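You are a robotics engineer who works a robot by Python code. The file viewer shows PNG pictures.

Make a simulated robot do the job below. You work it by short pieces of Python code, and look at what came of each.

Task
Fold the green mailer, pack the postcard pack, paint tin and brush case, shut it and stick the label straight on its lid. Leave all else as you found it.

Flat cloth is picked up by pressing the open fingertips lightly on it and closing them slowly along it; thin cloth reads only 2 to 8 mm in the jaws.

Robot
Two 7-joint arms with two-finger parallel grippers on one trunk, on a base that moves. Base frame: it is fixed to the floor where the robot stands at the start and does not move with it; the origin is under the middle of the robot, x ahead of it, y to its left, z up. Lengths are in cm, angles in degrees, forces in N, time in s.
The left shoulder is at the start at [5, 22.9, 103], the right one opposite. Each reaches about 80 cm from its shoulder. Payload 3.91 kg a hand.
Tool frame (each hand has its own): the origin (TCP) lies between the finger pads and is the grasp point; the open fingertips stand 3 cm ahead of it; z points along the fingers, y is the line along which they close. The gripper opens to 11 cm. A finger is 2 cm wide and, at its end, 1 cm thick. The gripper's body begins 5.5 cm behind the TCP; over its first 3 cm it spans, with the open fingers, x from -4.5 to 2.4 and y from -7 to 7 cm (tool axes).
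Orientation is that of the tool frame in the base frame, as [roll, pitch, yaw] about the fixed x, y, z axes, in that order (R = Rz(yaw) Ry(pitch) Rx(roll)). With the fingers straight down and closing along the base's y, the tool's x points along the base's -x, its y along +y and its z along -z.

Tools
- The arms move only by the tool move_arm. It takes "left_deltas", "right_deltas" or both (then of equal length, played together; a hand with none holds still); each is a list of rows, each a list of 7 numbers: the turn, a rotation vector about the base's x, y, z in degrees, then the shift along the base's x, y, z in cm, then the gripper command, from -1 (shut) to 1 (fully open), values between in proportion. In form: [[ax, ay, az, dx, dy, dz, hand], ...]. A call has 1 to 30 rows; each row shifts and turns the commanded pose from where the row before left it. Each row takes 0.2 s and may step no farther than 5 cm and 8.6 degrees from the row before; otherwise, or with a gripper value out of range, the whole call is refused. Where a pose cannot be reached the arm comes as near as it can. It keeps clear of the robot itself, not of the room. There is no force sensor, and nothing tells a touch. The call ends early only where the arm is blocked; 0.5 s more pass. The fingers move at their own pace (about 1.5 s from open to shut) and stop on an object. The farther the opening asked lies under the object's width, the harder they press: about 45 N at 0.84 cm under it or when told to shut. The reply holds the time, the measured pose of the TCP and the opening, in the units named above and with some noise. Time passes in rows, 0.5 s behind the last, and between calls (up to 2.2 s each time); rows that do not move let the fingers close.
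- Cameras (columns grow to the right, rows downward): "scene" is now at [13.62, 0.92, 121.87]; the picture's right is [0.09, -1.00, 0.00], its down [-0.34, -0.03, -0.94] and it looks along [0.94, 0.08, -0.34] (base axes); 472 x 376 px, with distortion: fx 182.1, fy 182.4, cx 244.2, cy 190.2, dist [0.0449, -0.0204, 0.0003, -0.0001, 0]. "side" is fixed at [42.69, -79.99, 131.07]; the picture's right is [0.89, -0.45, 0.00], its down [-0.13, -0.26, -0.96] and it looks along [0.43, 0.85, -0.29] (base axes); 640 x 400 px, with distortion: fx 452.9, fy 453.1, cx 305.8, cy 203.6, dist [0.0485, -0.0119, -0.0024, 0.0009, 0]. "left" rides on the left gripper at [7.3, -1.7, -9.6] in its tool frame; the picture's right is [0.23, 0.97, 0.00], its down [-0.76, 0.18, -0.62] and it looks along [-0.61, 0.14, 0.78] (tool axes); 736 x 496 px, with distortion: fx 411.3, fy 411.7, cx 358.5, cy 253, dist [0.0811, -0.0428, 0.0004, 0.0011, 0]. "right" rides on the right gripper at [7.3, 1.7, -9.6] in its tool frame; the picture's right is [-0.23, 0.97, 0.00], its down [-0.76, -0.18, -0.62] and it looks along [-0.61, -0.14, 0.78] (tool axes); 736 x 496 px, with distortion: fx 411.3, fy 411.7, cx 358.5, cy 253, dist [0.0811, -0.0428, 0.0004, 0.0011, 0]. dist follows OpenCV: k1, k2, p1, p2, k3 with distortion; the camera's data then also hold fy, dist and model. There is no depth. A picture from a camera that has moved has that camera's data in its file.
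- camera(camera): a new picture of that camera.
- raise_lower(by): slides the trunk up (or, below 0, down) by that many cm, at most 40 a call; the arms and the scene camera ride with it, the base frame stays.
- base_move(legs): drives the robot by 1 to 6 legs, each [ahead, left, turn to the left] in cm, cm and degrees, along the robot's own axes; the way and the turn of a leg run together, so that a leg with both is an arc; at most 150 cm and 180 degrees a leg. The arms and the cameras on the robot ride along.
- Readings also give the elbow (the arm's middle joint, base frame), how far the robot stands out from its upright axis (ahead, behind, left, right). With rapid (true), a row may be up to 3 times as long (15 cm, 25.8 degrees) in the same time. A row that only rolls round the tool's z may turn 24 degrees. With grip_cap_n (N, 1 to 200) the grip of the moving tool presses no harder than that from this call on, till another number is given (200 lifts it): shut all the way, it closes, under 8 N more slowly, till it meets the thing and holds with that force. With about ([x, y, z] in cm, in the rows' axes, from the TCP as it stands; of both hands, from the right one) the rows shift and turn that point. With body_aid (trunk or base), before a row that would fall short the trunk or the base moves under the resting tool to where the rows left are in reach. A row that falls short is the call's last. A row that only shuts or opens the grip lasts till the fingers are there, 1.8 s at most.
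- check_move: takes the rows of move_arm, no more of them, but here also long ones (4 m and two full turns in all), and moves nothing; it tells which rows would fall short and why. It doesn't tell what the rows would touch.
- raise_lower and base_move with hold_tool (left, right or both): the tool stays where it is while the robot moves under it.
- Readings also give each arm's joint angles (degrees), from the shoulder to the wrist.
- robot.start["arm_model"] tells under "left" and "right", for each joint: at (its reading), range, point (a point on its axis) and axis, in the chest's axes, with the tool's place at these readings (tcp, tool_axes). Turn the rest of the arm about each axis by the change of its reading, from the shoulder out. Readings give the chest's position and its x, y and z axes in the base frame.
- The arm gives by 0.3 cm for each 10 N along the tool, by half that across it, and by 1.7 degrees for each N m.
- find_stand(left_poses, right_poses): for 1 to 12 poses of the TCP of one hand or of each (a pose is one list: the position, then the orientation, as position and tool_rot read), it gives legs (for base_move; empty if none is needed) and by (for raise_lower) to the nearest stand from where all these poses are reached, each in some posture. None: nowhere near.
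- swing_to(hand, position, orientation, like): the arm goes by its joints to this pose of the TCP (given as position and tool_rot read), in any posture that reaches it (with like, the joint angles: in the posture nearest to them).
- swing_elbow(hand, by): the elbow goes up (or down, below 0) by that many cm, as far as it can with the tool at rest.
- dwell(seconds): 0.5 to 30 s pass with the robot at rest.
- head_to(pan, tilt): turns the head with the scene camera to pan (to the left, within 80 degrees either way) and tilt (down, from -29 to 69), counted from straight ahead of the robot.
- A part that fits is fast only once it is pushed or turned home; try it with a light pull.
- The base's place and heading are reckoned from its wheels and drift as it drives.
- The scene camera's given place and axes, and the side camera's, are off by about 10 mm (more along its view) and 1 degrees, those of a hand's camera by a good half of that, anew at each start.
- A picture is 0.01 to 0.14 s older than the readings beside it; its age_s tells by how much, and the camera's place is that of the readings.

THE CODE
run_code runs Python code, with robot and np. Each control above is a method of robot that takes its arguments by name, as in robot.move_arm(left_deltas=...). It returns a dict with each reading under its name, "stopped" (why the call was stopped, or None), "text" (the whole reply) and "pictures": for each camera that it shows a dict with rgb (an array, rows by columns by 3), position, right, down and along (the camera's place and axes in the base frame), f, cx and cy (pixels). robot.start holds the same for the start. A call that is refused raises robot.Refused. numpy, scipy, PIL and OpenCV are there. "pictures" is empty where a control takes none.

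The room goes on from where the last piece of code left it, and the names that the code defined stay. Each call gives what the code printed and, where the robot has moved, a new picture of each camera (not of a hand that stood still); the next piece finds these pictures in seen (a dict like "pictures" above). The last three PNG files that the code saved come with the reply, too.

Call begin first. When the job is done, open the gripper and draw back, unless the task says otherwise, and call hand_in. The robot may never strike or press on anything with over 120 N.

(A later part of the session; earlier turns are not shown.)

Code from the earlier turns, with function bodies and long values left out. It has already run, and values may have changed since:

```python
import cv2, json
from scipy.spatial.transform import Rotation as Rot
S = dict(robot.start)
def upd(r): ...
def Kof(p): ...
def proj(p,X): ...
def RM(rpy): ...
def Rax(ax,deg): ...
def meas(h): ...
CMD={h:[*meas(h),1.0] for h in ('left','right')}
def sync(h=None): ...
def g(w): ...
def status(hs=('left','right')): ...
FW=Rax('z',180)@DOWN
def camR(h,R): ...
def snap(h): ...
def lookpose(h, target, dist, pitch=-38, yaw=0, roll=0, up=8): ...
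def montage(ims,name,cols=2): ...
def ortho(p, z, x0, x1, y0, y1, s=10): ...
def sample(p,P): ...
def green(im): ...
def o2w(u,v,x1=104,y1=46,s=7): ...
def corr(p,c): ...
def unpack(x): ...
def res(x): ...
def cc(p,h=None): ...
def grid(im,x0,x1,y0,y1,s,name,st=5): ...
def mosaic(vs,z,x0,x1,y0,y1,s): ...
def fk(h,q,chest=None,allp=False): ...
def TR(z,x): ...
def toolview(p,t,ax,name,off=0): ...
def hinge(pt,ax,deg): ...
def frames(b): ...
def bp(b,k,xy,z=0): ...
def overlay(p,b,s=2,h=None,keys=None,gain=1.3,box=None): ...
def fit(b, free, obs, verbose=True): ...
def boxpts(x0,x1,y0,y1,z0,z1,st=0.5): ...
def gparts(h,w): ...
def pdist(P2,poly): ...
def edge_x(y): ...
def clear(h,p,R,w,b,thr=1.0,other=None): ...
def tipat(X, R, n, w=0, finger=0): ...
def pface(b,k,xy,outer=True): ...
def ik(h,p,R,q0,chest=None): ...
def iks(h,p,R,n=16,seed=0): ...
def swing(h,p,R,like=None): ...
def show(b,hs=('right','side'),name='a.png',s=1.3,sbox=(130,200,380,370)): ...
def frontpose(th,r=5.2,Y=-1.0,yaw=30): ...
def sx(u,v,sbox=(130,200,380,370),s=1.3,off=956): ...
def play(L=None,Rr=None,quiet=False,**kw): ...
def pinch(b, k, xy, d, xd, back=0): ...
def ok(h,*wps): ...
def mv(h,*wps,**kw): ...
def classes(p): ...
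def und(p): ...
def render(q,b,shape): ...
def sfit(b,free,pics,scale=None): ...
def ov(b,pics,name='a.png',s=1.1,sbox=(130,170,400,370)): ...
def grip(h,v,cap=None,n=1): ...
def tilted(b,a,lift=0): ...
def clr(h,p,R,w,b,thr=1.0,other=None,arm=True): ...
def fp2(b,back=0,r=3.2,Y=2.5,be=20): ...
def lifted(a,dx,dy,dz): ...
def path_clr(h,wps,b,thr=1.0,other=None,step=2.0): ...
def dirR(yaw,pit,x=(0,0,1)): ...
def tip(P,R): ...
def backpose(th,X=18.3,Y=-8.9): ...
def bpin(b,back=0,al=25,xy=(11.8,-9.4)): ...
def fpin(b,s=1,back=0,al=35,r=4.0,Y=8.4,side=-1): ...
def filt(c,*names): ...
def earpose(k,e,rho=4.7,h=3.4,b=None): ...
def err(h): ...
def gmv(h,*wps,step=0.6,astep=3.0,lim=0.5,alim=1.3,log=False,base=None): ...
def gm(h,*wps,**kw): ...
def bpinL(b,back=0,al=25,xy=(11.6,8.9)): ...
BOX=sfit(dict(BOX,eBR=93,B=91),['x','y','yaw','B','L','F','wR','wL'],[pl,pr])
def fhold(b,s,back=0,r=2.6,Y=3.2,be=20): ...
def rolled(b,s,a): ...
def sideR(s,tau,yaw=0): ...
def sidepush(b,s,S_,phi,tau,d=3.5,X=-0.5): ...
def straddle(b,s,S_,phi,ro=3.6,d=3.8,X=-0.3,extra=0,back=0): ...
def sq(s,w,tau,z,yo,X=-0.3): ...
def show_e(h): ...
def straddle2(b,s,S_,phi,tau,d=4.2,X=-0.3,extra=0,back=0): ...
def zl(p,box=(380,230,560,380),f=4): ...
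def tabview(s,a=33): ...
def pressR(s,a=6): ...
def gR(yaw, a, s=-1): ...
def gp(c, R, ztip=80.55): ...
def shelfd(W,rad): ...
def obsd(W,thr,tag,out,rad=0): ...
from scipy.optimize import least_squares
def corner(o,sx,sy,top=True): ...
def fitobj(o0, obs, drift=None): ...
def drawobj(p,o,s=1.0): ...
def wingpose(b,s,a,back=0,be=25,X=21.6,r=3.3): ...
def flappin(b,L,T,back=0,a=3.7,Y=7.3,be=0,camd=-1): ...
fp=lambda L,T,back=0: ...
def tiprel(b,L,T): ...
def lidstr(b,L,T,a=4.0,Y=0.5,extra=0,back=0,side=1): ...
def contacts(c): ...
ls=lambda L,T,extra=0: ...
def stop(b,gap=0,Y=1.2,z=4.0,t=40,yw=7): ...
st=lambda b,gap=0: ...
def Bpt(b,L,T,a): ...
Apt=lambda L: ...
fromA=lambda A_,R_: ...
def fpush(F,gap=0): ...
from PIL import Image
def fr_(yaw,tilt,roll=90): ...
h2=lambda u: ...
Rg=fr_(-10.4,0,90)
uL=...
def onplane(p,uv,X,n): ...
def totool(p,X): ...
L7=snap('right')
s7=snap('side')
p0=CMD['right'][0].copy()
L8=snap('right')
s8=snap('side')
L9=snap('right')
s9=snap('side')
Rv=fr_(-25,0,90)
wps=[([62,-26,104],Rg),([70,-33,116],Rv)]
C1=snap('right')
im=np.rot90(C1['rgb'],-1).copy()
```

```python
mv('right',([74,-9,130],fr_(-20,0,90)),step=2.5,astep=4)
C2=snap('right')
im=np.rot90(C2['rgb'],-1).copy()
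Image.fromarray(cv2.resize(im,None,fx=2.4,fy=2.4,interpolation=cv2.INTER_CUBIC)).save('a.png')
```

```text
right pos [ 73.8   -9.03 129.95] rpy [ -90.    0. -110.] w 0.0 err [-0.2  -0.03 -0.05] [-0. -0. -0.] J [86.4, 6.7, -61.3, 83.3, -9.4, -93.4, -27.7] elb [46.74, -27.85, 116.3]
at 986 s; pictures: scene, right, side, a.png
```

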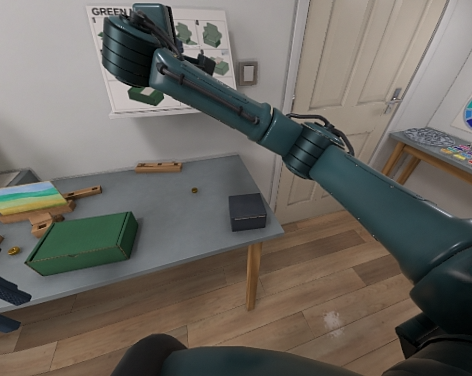

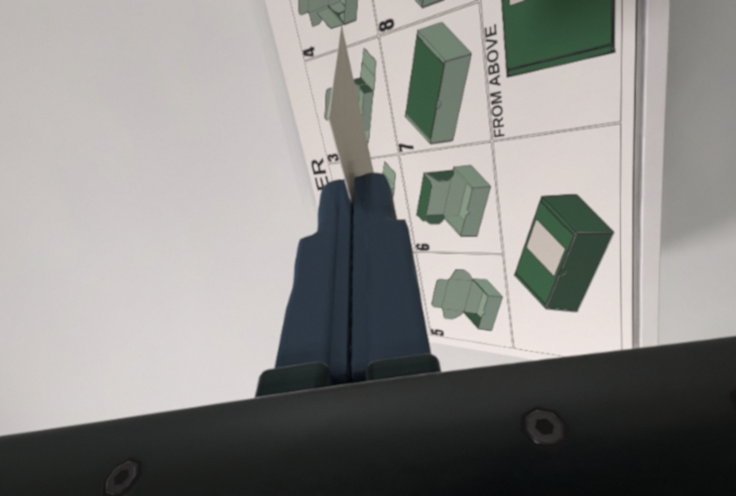

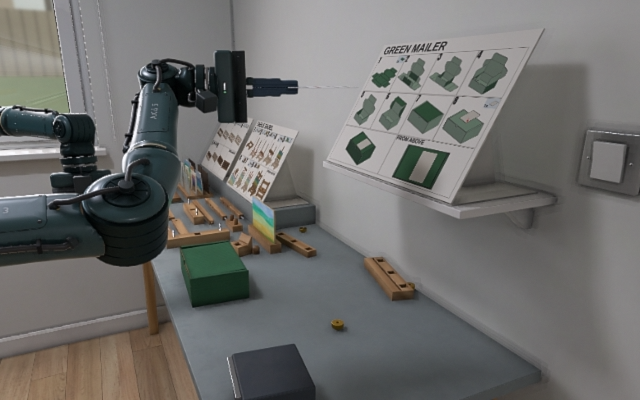

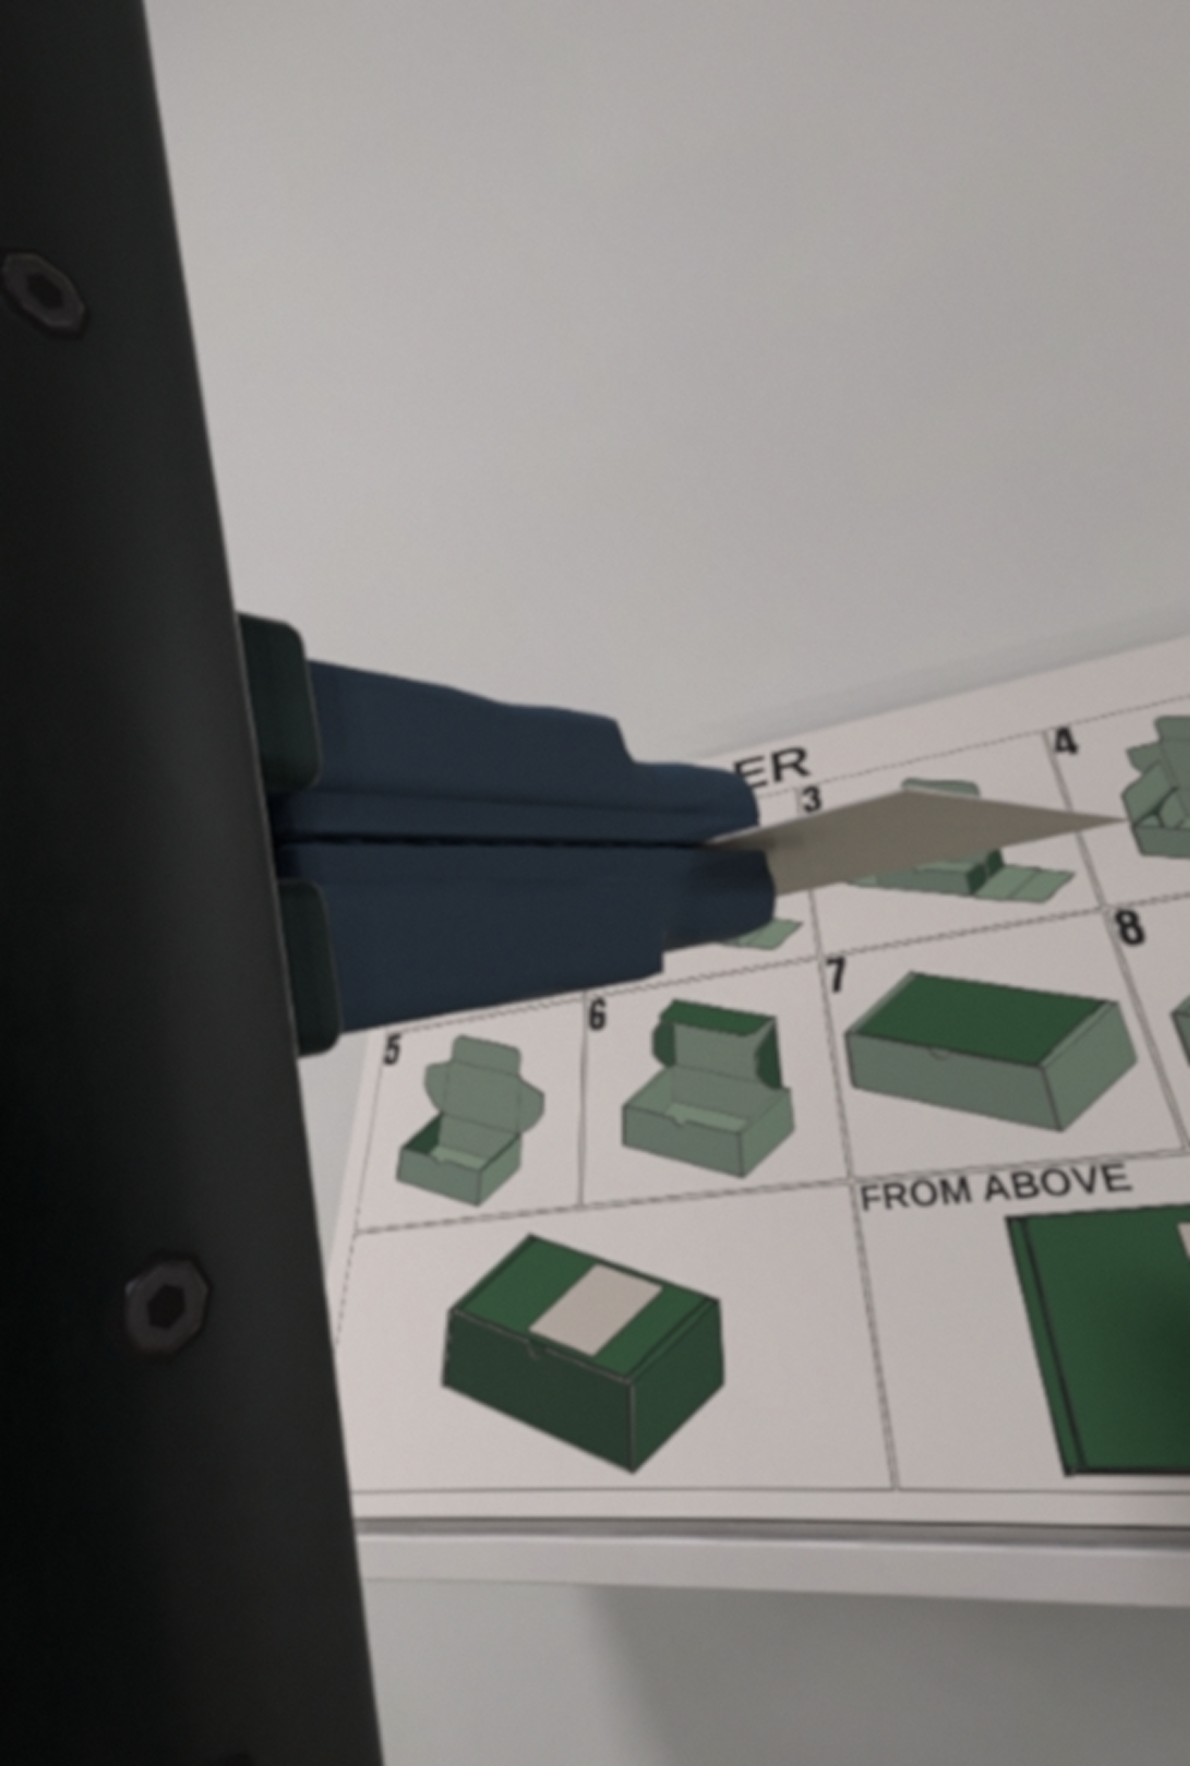

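```python
mv('right',([75,-21,128],fr_(-25,0,90)),step=2.5,astep=4)
C3=snap('right')
im=np.rot90(C3['rgb'],-1).copy()
Image.fromarray(cv2.resize(im[330:680,130:496],None,fx=4,fy=4,interpolation=cv2.INTER_CUBIC)).save('a.png')
```

```text
right pos [ 75.03 -20.91 127.84] rpy [ -89.9    0.1 -115. ] w 0.0 err [ 0.03  0.09 -0.16] [ 0.05 -0.13 -0.  ] J [80.3, 22.9, -58.1, 92.4, -8.8, -89.7, -28.1] elb [44.73, -36.28, 113.77]
at 987 s; pictures: scene, right, side, a.png
```

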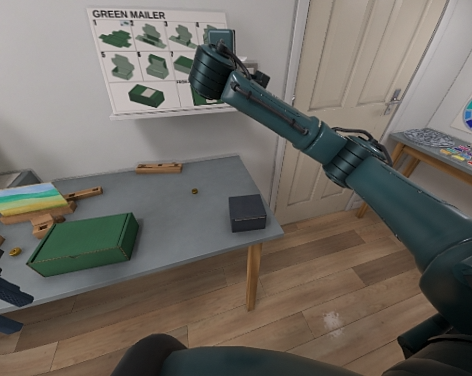

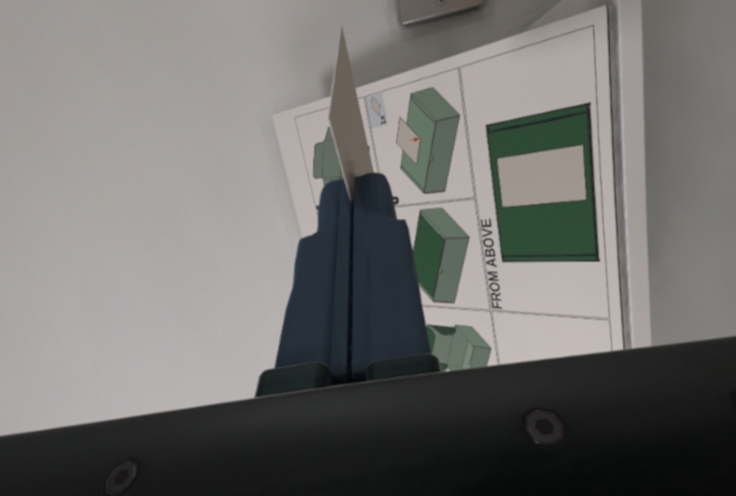

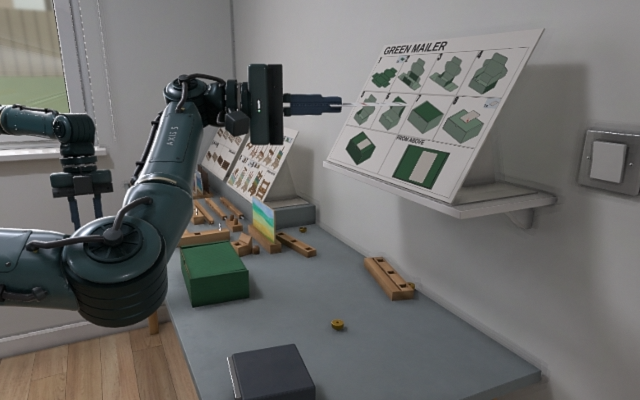

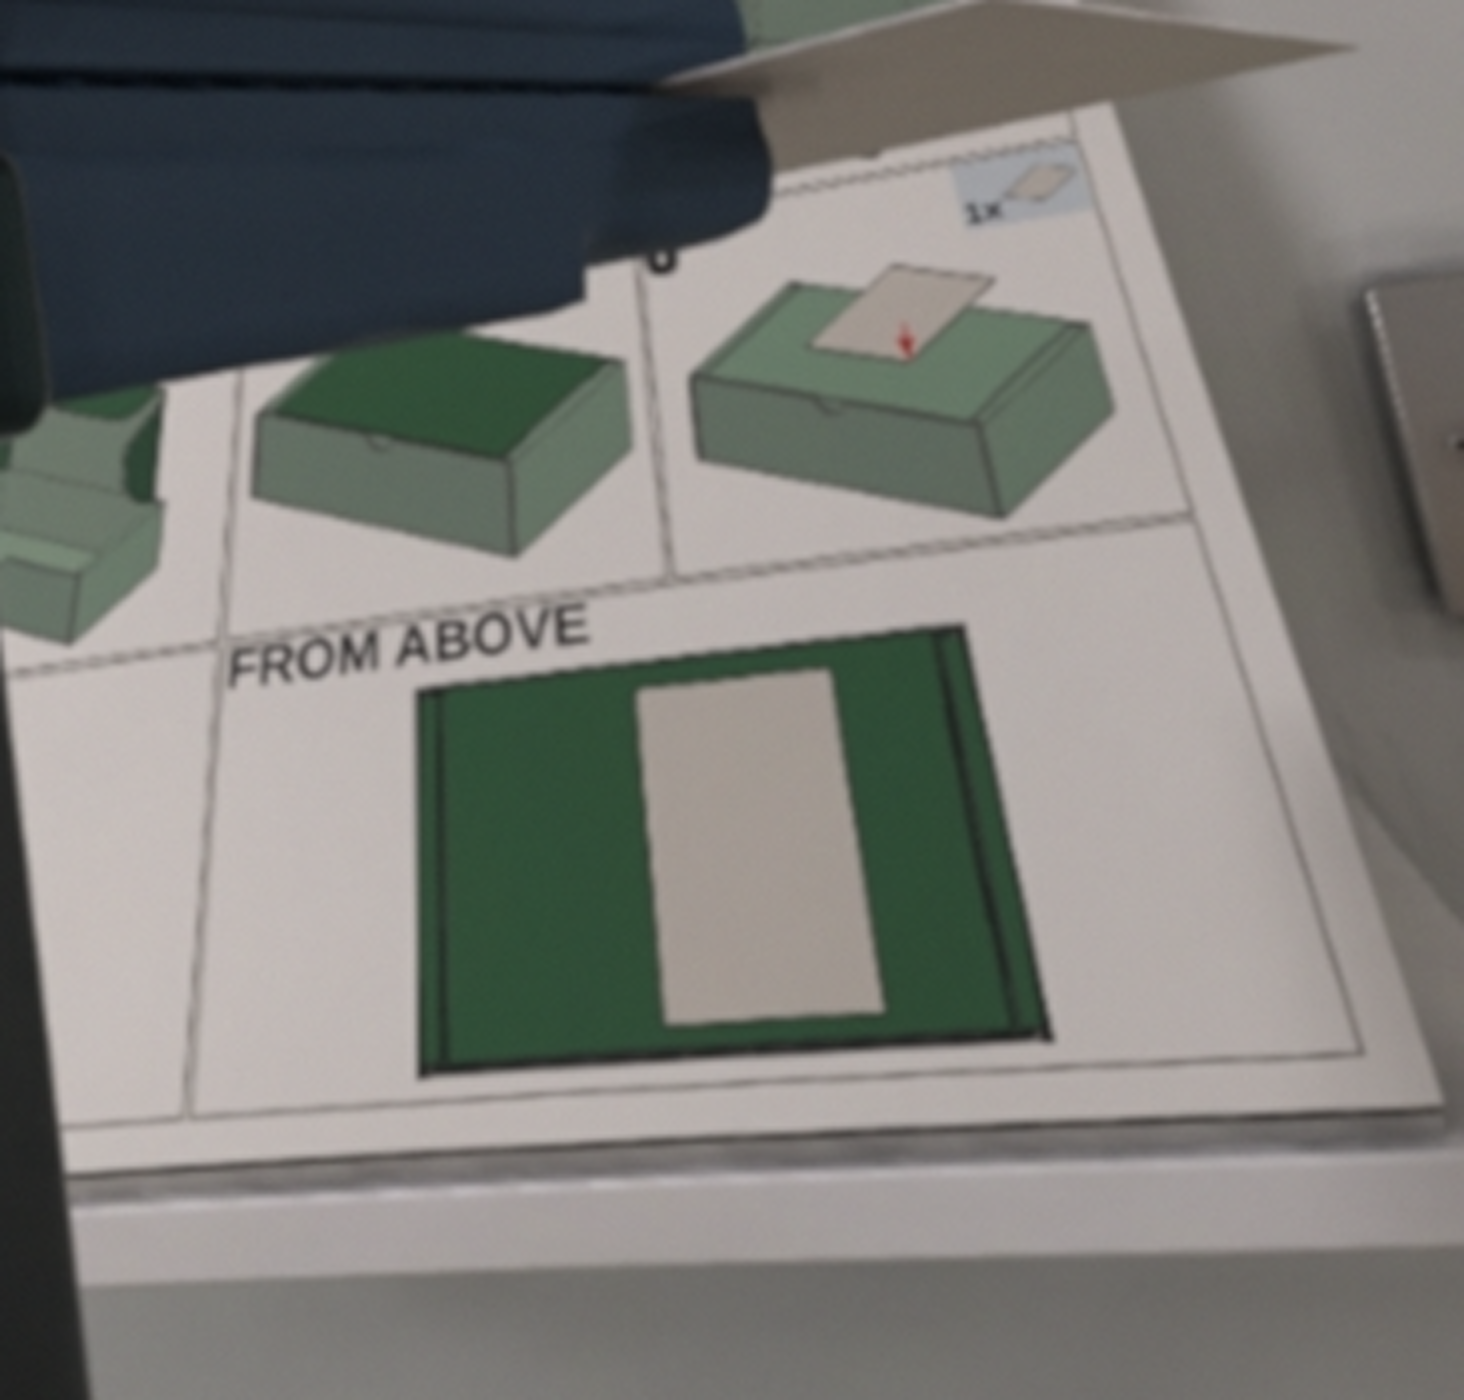

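```python
def back(u):
    x=(u[0]+.5)/4-.5+130; y=(u[1]+.5)/4-.5+330
    return [y,495-x]
def und(us):
    P=np.array([back(u) for u in us],float)[:,None]
    return cv2.undistortPoints(P,Kof(C3),np.array(C3['dist'],float))[:,0]
bx=und([(418,690),(964,626),(1051,1038),(421,1075)]); lb=und([(636,690),(831,669),(884,1011),(666,1025)])
H=cv2.getPerspectiveTransform(bx.astype(np.float32),np.float32([[-10.9,0],[10.9,0],[10.9,13.7],[-10.9,13.7]]))
print(cv2.perspectiveTransform(lb[:,None].astype(np.float32),H)[:,0].round(2))
# candidate stands
cur=np.array([S['robot x, y, heading'][0],S['robot x, y, heading'][1],0])
Rp=fr_(-6,8,90); pp=np.array([63.2,24.95,88.8])
qr=np.array([29.,42,-82,111,-56,-84,14]); ql=np.array(S['left_joint angles'])
for b in([14,30],[16,34],[18,30],[18,36],[20,40],[16,42]):
    d=np.r_[b,0]-cur
    q,e=ik('right',pp-d,Rp,qr); q2,e2=ik('right',pp-d+[-6,0,8],Rp,qr)
    o=[]
    for R,p in((gR(-6,10,1),[75,24,90.5]),(gR(-6,0,1),[70,30,104]),(Rax('z',-6)@Rax('y',-15)@FW,[74.5,24,90.5])):
        q3,e3=ik('left',np.array(p)-d,R,ql); o.append((q3.round().astype(int).tolist(),round(e3,1)))
    print(b,q.round(),round(e,1),q2.round(),round(e2,1)); print('    ',o)
```

```text
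[[-1.84  1.04]
 [ 5.77  1.07]
 [ 5.71 12.65]
 [-1.82 12.67]]
[14, 30] [ 36.  21. -80. 101. -44. -83.   1.] 0.0 [ 36.  22. -80. 121. -43. -97. -12.] 0.0
     [([82, -21, -101, 8, 107, -76, -69], np.float64(3.1)), ([103, 1, -104, 54, 108, -87, -46], np.float64(0.0)), ([88, -11, -111, 39, 94, -65, -133], np.float64(0.0))]
[16, 34] [ 34.  29. -81. 109. -44. -83.   2.] 0.0 [ 34.  30. -81. 129. -44. -97. -11.] 0.0
     [([81, -23, -91, 11, 94, -75, -63], np.float64(3.2)), ([103, -3, -104, 54, 109, -86, -41], np.float64(0.0)), ([87, -17, -112, 36, 94, -66, -130], np.float64(0.0))]
[18, 30] [ 32.  22. -82. 107. -47. -88.  -0.] 0.0 [  32.   22.  -83.  126.  -49. -101.  -14.] 0.0
     [([86, -8, -105, 38, 107, -72, -53], np.float64(0.0)), ([105, 7, -104, 69, 108, -84, -37], np.float64(0.0)), ([91, -5, -112, 58, 90, -64, -121], np.float64(0.0))]
[18, 36] [ 32.  33. -82. 114. -46. -84.   3.] 0.0 [ 32.  35. -82. 134. -46. -97. -10.] 0.0
     [([81, -23, -90, 16, 93, -76, -58], np.float64(1.9)), ([104, -4, -103, 57, 109, -86, -37], np.float64(0.0)), ([88, -18, -112, 40, 93, -66, -126], np.float64(0.0))]
[20, 40] [ 30.  41. -83. 119. -48. -84.   6.] 0.0 [ 29.  44. -83. 140. -48. -96.  -6.] 0.0
     [([80, -23, -90, 24, 90, -74, -50], np.float64(4.0)), ([104, -10, -103, 54, 110, -86, -34], np.float64(0.0)), ([79, -23, -90, 35, 68, -74, -125], np.float64(0.5))]
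[16, 42] [ 33.  43. -80. 115. -43. -77.   8.] 0.0 [ 33.  48. -79. 136. -41. -89.  -3.] 0.0
     [([80, -23, -90, 22, 90, -68, -52], np.float64(13.4)), ([96, -23, -92, 25, 96, -93, -48], np.float64(0.1)), ([79, -23, -90, 31, 69, -67, -129], np.float64(9.3))]
at 987 s; pictures: none, as the robot has not moved
```

```python
mv('right',([64,-14,114],fr_(-12,3,90)),([55,-5,101],fr_(-6,8,90)),step=2.5,astep=4)
r=upd(robot.base_move(legs=[[7.5,28.5,0]])); print(r['stopped'],S['robot x, y, heading']); sync(); status()
r=upd(robot.head_to(pan=0,tilt=42))
ps=snap('scene')
Image.fromarray(cv2.resize(ps['rgb'],None,fx=3,fy=3,interpolation=cv2.INTER_CUBIC)).save('a.png')
print(BOX)
```

```text
right pos [ 54.76  -4.96 101.09] rpy [-98.2  -0.3 -96.1] w 0.0 err [-0.24  0.04  0.09] [-0.28  0.23 -0.1 ] J [48.1, 16.0, -83.4, 120.8, -33.4, -105.2, -12.8] elb [38.44, -32.26, 97.67]
None [17.99, 25.94, -0.3]
left pos [ 50.83  52.06 102.24] rpy [179.9   7.8  89.9] w 2.96 err [0. 0. 0.] [0. 0. 0.] J [116.9, 74.9, -112.2, 132.2, 102.1, -81.7, -34.4] elb [32.31, 78.46, 121.66]
right pos [ 62.38  23.8  101.12] rpy [-98.2  -0.3 -96.1] w 0.0 err [0. 0. 0.] [0. 0. 0.] J [48.2, 16.0, -83.4, 120.9, -33.3, -105.1, -12.8] elb [45.93, -3.42, 97.73]
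{'x': 70.3124970306508, 'y': 25.9, 'z': 80.40400610393839, 'yaw': -6.173992056855594, 'pitch': 0, 'roll': 0, 'F': 89, 'B': 91, 'eFL': 90, 'eFR': 90, 'eBL': 90, 'eBR': 90, 'SL': 90, 'SR': 90, 'tL': 90, 'tR': 90, 'iL': 90, 'iR': 90, 'L': 91, 'wL': 89, 'wR': 89, 'T': 87}
at 995 s; pictures: scene, right, left, side, a.png
```

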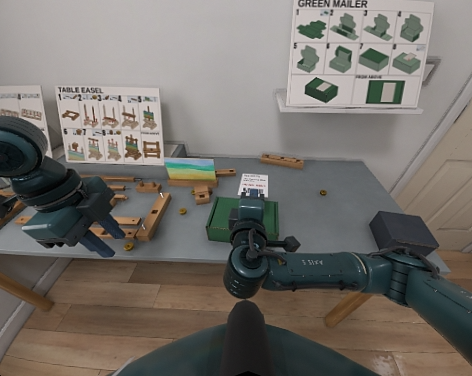

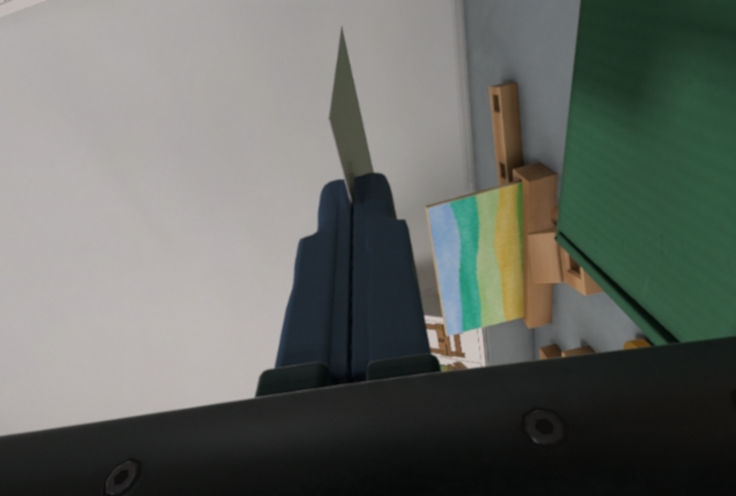

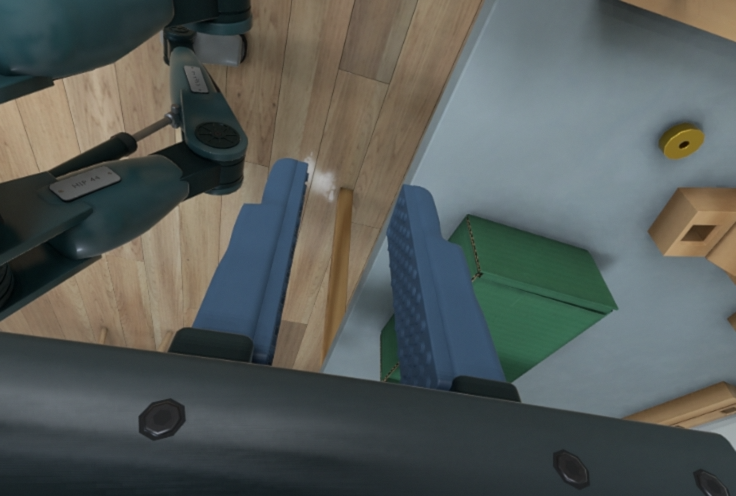

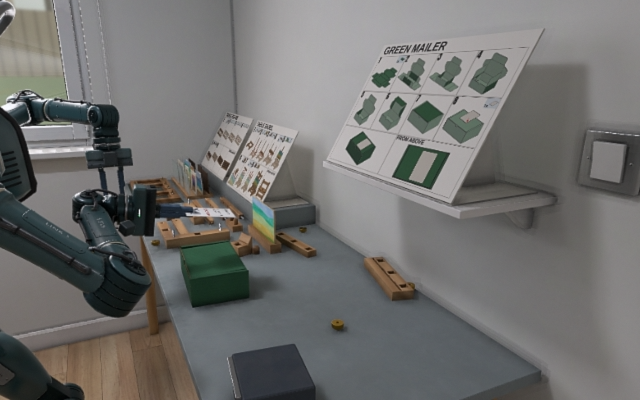

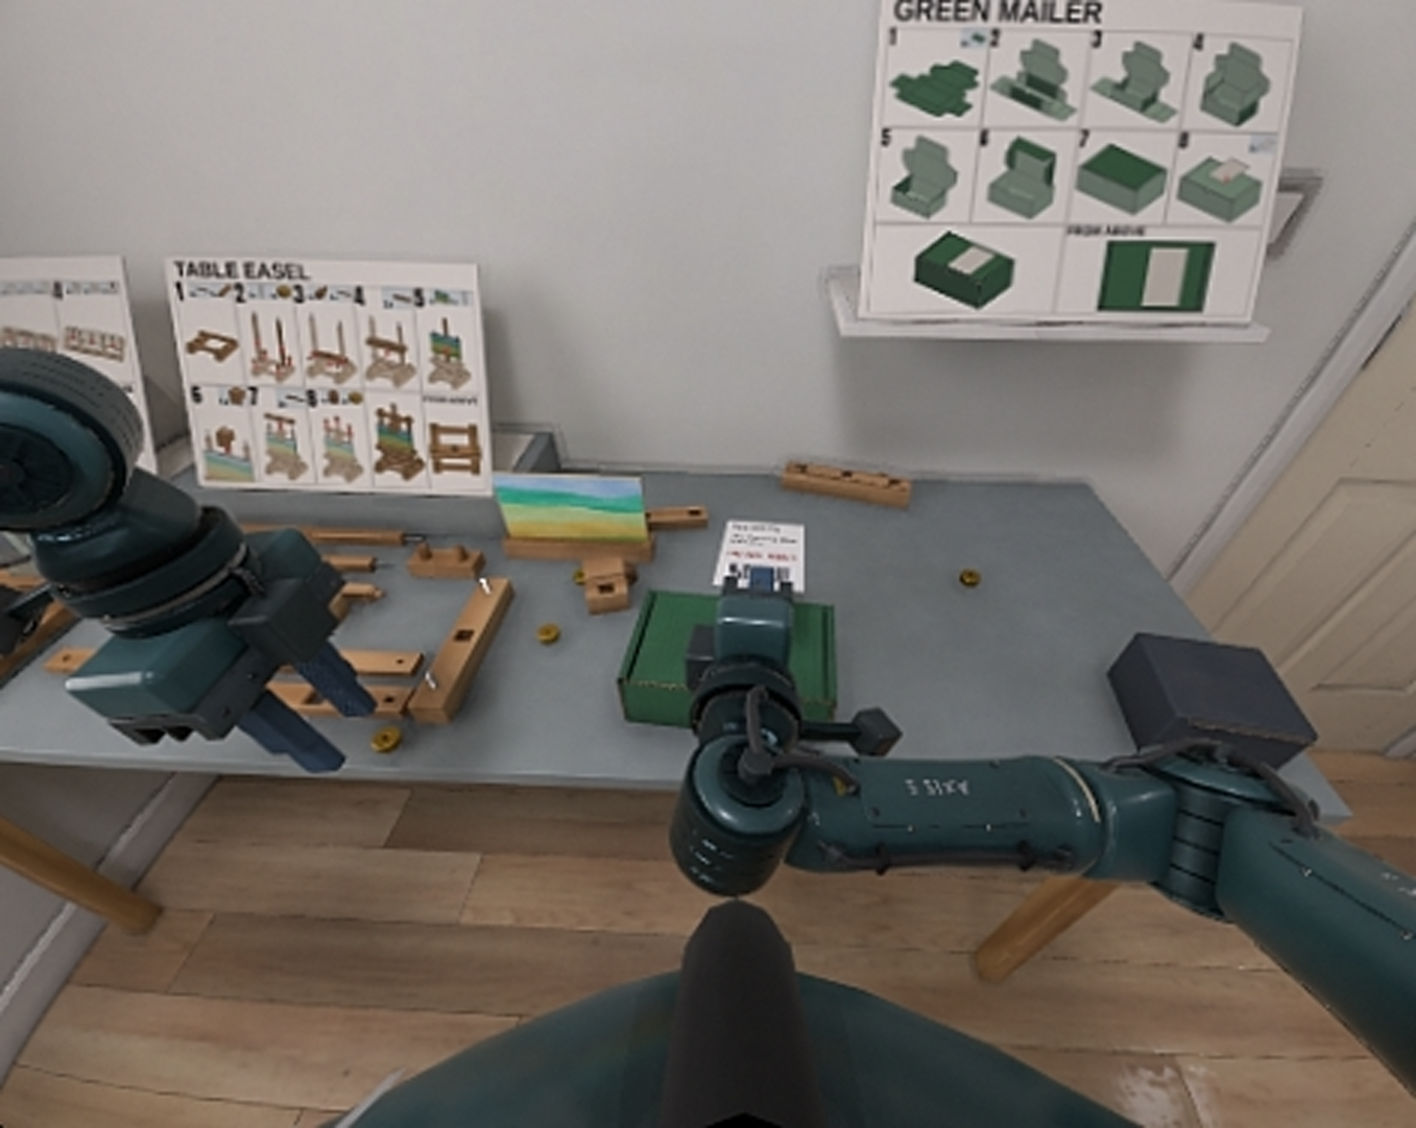

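```python
import linecache
src=[''.join(v[2]) for k,v in linecache.cache.items() if len(v)>2 and 'def und(p' in ''.join(v[2])]
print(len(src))
import ast
for s_ in src:
    for n_ in ast.parse(s_).body:
        if isinstance(n_,ast.FunctionDef) and n_.name=='und': U_=ast.get_source_segment(s_,n_)
if src: print(U_); exec(U_)
Rp=fr_(-6.2,8,90)
mv('right',([62.5,24.8,96],Rp),step=2)
gm('right',([63.0,24.8,92.5],Rp),step=1.0)
Rl=gR(-6,-15,1)
wps=[([62,45,106],gR(-3,0,1),g(11)),([69.5,26,102],Rl)]
path_clr('left',wps,BOX,thr=4,other=(CMD['right'][0],CMD['right'][1],0))
mv('left',*wps)
V1=snap('left')
Image.fromarray(cv2.resize(V1['rgb'],None,fx=2,fy=2,interpolation=cv2.INTER_CUBIC)).save('a.png')
```

```text
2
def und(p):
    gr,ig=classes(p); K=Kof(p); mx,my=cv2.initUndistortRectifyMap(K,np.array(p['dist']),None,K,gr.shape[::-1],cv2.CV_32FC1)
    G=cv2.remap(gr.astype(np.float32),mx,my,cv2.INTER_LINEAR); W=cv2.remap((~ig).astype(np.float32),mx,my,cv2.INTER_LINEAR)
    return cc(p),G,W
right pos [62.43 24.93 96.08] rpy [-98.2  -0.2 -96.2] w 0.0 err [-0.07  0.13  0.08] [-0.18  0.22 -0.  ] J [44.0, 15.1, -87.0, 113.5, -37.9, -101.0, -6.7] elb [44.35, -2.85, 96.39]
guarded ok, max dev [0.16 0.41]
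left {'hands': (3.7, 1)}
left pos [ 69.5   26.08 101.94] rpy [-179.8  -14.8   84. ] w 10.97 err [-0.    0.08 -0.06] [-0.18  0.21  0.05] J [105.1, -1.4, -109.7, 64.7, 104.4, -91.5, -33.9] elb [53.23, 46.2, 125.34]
at 1001 s; pictures: scene, right, left, side, a.png
```

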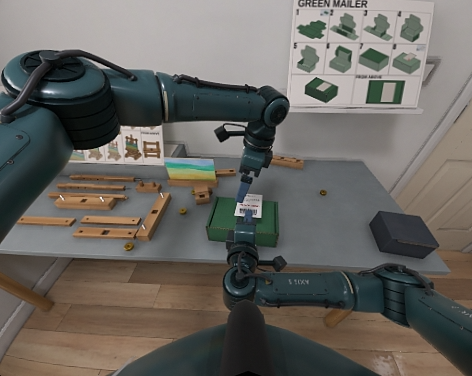

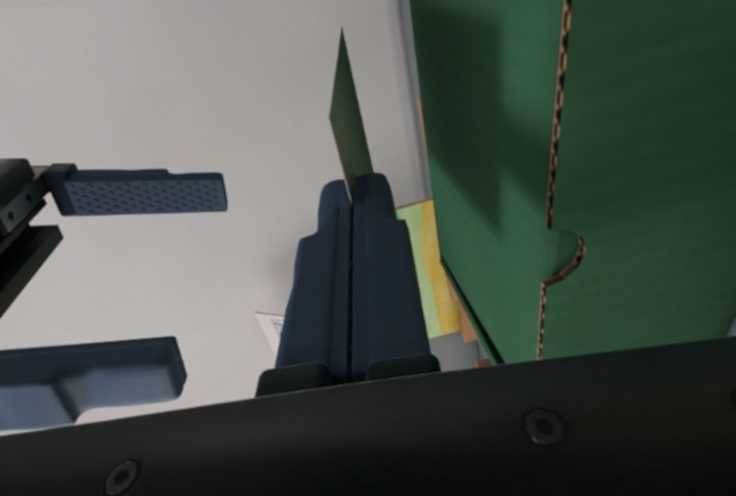

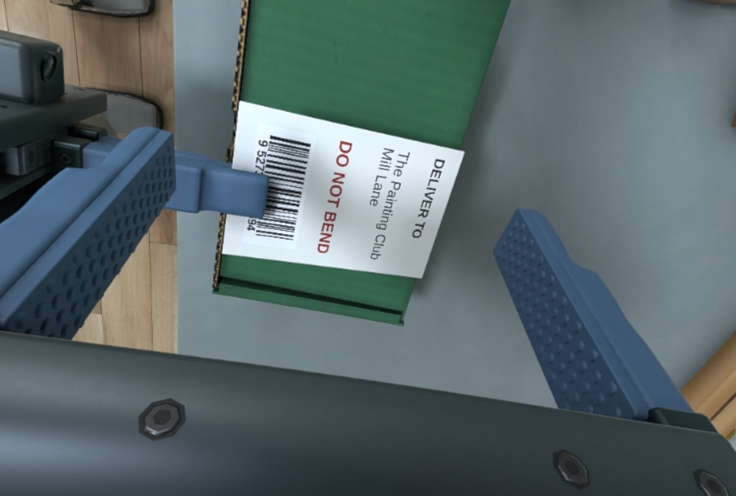

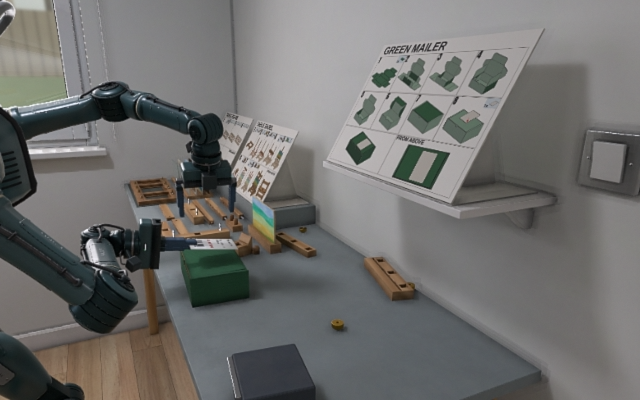

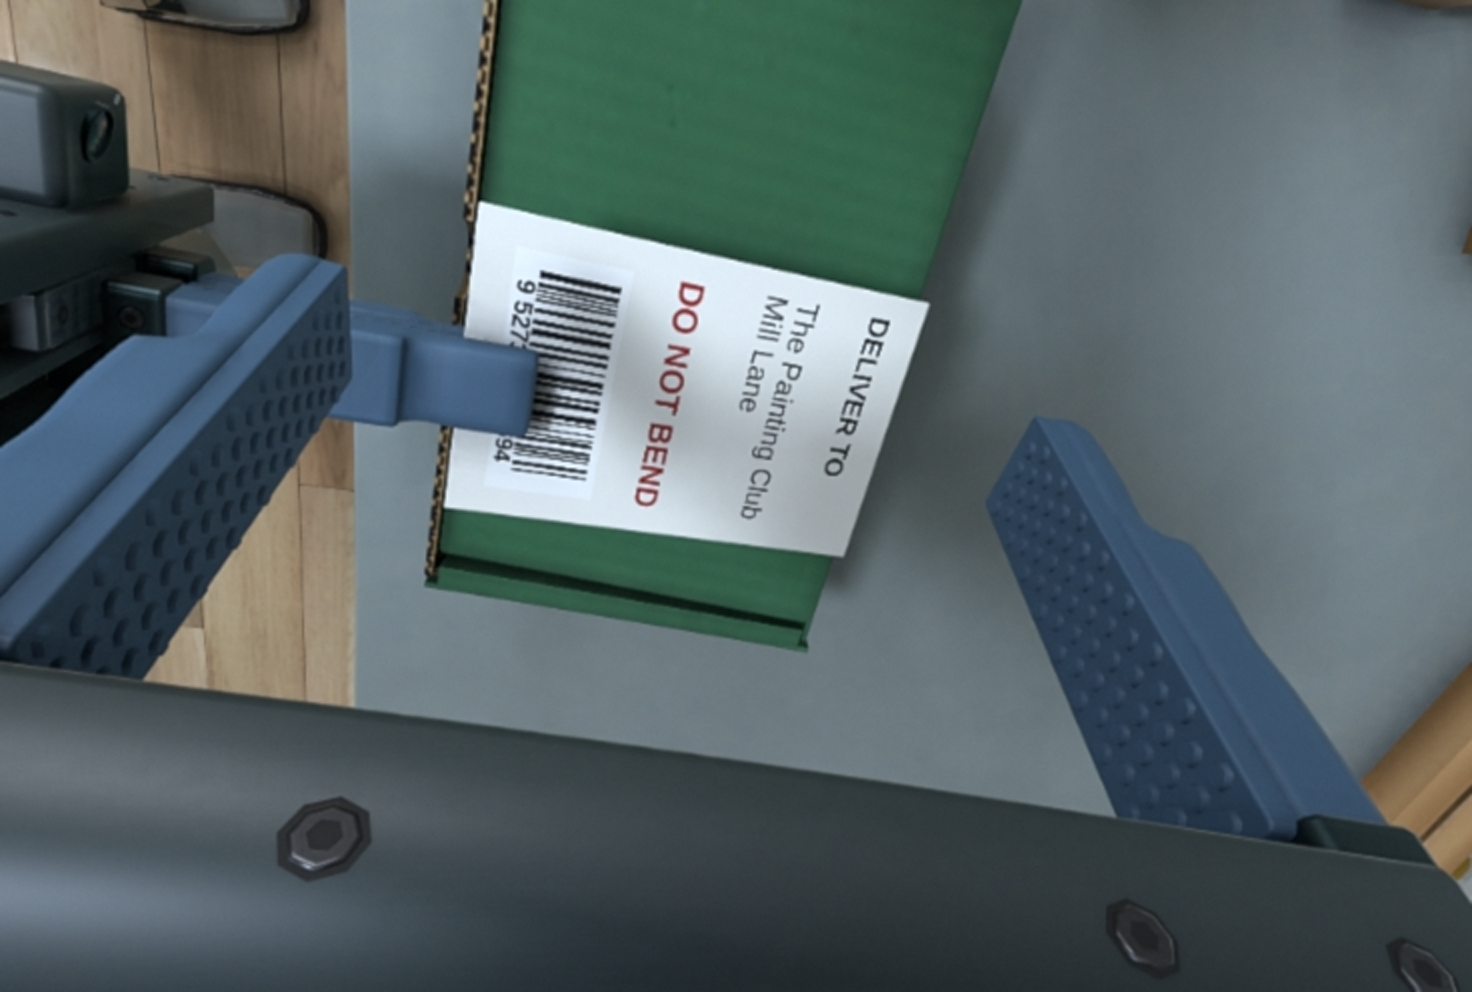

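```python
mv('left',([70.5,33,105],Rl),step=3)
V2=snap('left')
mv('left',([70.5,36,99],gR(-6,5,1)),step=3)
V3=snap('left')
Image.fromarray(cv2.resize(V2['rgb'],None,fx=2,fy=2,interpolation=cv2.INTER_CUBIC)).save('a.png')
Image.fromarray(cv2.resize(V3['rgb'],None,fx=2,fy=2,interpolation=cv2.INTER_CUBIC)).save('b.png')
```

```text
left pos [ 70.47  32.95 105.01] rpy [-180.   -14.6   84. ] w 10.97 err [-0.03 -0.05  0.01] [-0.4   0.04  0.  ] J [109.3, 9.8, -109.8, 72.5, 104.3, -92.5, -37.9] elb [52.59, 52.39, 127.3]
left pos [70.4  35.97 99.12] rpy [-179.9    5.1   84. ] w 10.97 err [-0.1  -0.03  0.12] [-0.09  0.11 -0.01] J [101.3, 25.2, -106.8, 81.6, 105.7, -76.2, -42.8] elb [51.6, 60.04, 122.81]
at 1003 s; pictures: scene, left, side, a.png, b.png
```

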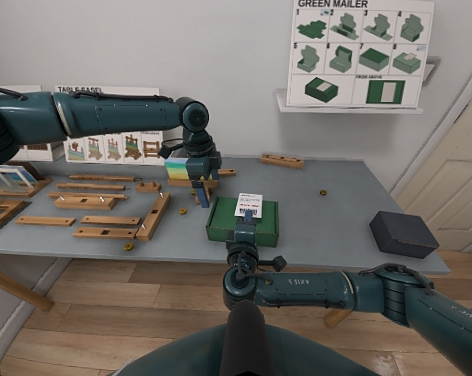

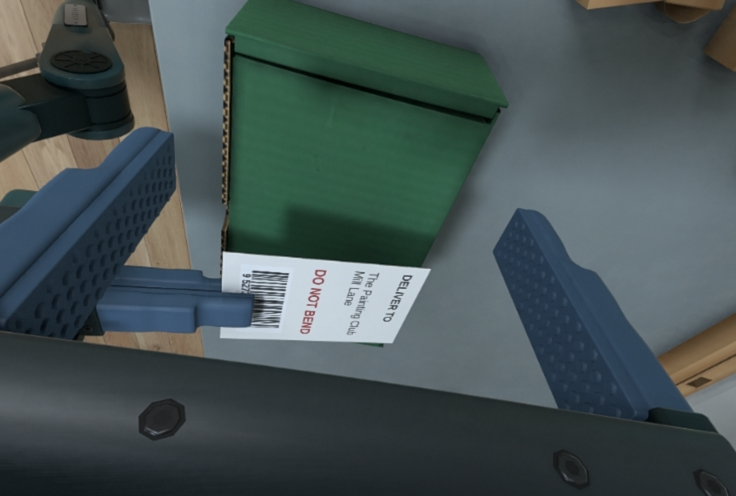

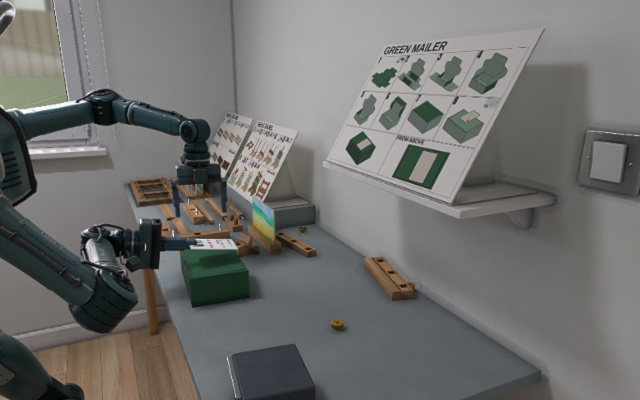

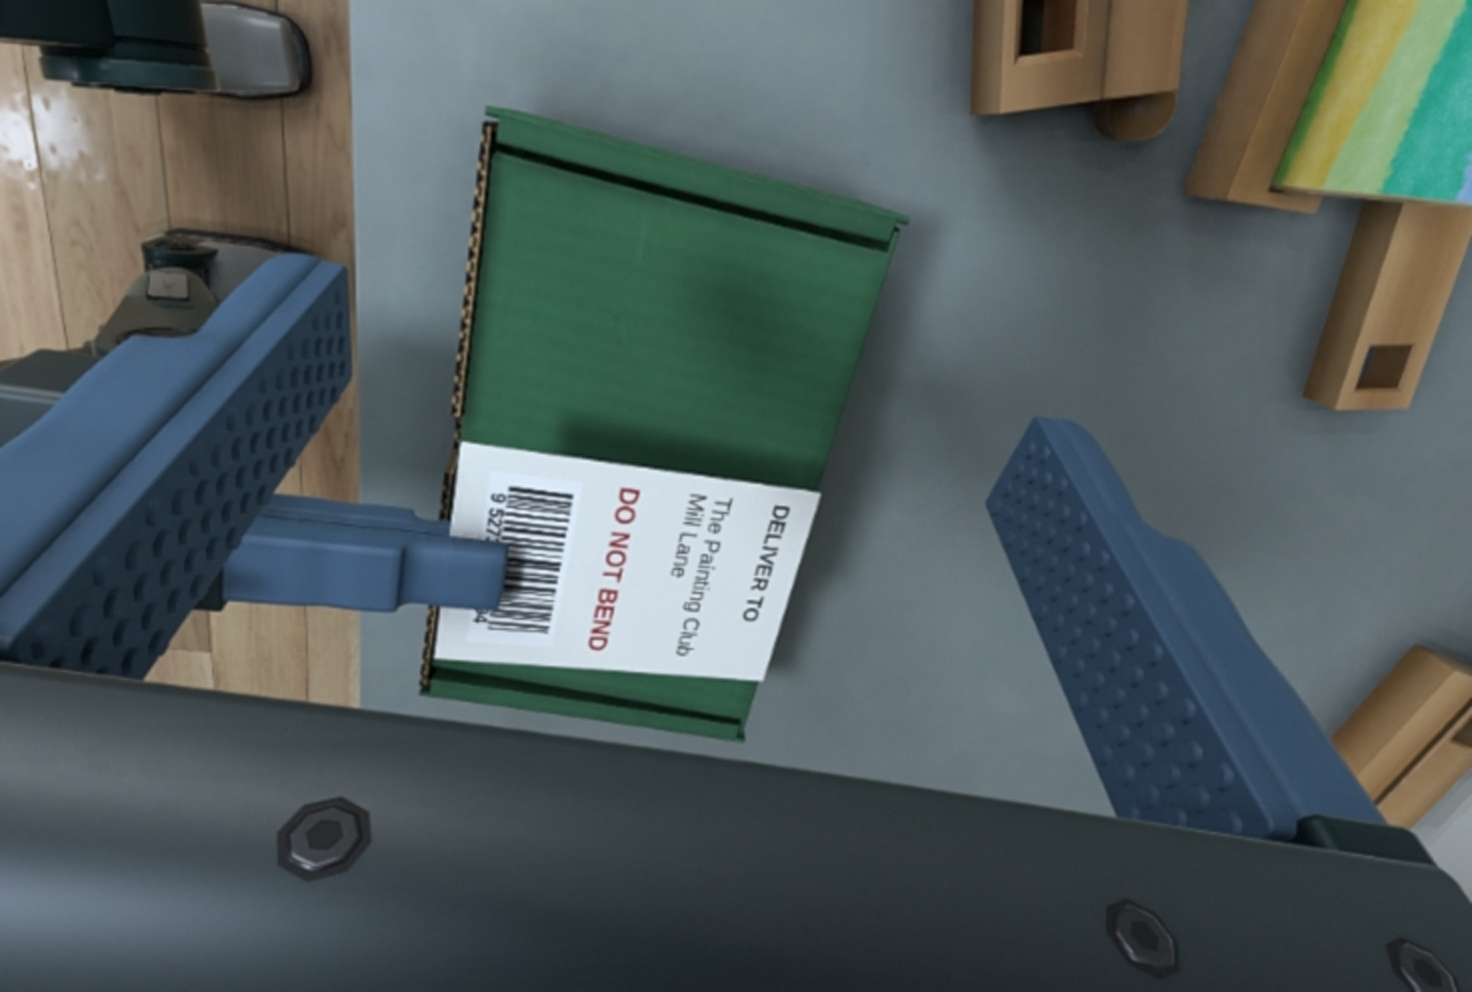

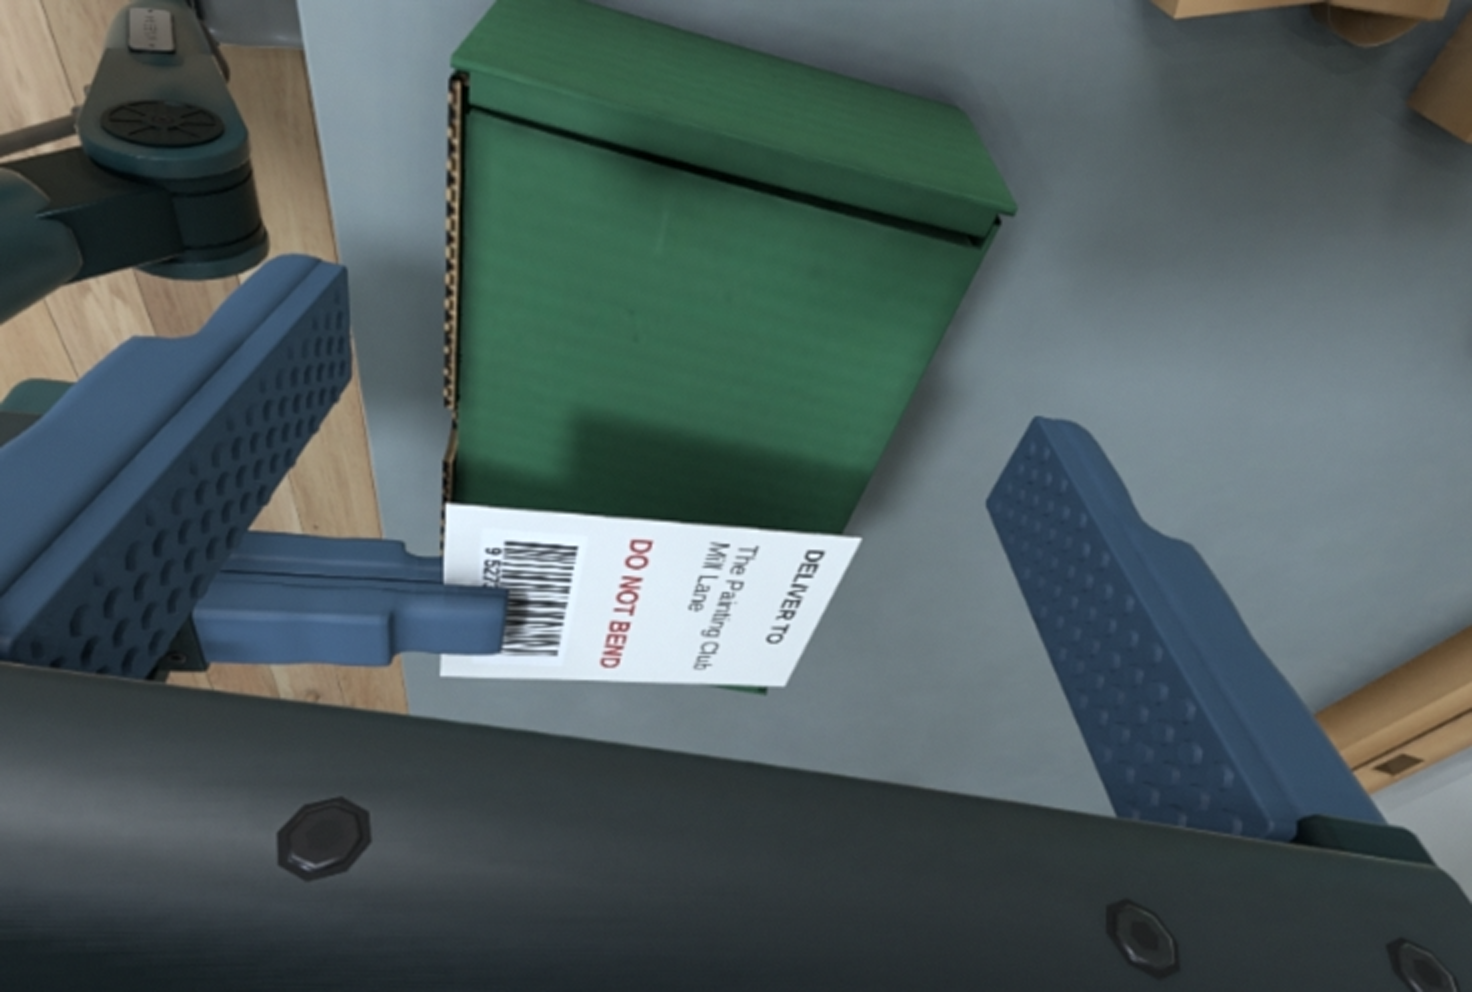

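```python
LO={'nl':(-5.715,3.81),'nr':(-5.715,-3.81),'fl':(5.715,3.81),'fr':(5.715,-3.81)}
SG={'nl':(-1,1),'nr':(-1,-1),'fl':(1,1),'fr':(1,-1)}
def pose6(x): return np.array(x[:3]),RM([x[5],x[4],x[3]])
def jfit(views,dims=None,pr=True):
    # views: (pic, labelpts, boxpts); returns label pose in the box-top frame (x back, y left)
    n=len(views); Q=[cc(v[0]) for v in views]
    def res(x):
        pb,Rb=pose6(x[:6]); pl,Rl_=pose6(x[6:12]); D,Wd=dims if dims else x[12:14]; r=[]
        for i,(p,lp,bpp) in enumerate(views):
            e=x[14+6*i:20+6*i]; Re=Rot.from_rotvec(e[3:],degrees=True).as_matrix(); c0=np.array([70,25,88.])
            f=lambda P: proj(Q[i],Re@(P-c0)+c0+e[:3])[0]
            for k,u in lp.items(): r+=list((f(pb+Rb@(pl+Rl_@np.r_[LO[k],0]))-h2(u))/0.5)
            for k,u in bpp.items(): r+=list((f(pb+Rb@[SG[k][0]*D/2,SG[k][1]*Wd/2,0])-h2(u))/0.7)
            r+=list(e[:3]/0.15)+list(e[3:]/0.3)
        return np.r_[r,x[4]/1.0,x[5]/1.0,(x[12]-13.7)/.5,(x[13]-21.8)/.5]
    so=least_squares(res,np.r_[70.3,25.9,87.6,-6,0,0, 0,-2,2,0,8,0, 13.7,21.8,np.zeros(6*n)])
    x=so.x; cov=np.linalg.pinv(so.jac.T@so.jac); sd=np.sqrt(np.diag(cov))
    if pr:
        print('box',x[:6].round(2),'dims',x[12:14].round(2),'rms',np.sqrt((so.fun**2).mean()).round(2))
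        print('label in box (x,y,z,yaw,pitch,roll)',x[6:12].round(2),'sd',sd[6:12].round(2))
    return x
v1=(V1,dict(nl=(479,201),nr=(445,508),fl=(929,303),fr=(844,556)),dict(nr=(426,586),fr=(807,651)))
v2=(V2,dict(nl=(461,442),nr=(434,657),fl=(820,492),fr=(763,681)),dict(nl=(486,107),fl=(909,219),nr=(420,694),fr=(744,740)))
v3=(V3,dict(nl=(446,503),nr=(441,675),fl=(861,538),fr=(785,686)),dict(nl=(452,63),fl=(1017,210),fr=(767,693)))
XF=jfit([v1,v2,v3]); status(['right'])
pb_,Rb_=pose6(XF[:6]); pl_,Rl_=pose6(XF[6:12]); tp,tR=meas('right')
for k in LO: P=pb_+Rb_@(pl_+Rl_@np.r_[LO[k],0]); print(k,P.round(2),((P-tp)@tR).round(2))
o=ortho(cc(V2),87.4,61,80,12,40,40); Image.fromarray(o).save('a.png')
```

```text
box [70.11 26.08 87.55 -6.34  0.36  0.07] dims [13.55 21.88] rms 0.35
label in box (x,y,z,yaw,pitch,roll) [ 0.05 -1.54  4.18  0.1   7.8  -0.77] sd [0.04 0.07 0.12 0.16 0.41 0.35]
right pos [62.88 24.9  92.57] rpy [-98.4  -0.2 -96. ] w 0.0 err [-0.12  0.1   0.07] [-0.16  0.42  0.2 ] J [42.2, 15.5, -89.0, 108.5, -39.5, -97.8, -2.0] elb [43.67, -3.24, 95.23]
nl [64.79 28.94 92.49] [-4.22 -0.15  1.47]
nr [63.98 21.36 92.58] [ 3.4  -0.21  1.45]
fl [76.04 27.71 90.87] [-4.18 -0.2  12.9 ]
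fr [75.23 20.14 90.96] [ 3.44 -0.26 12.88]
at 1003 s; pictures: a.png
```

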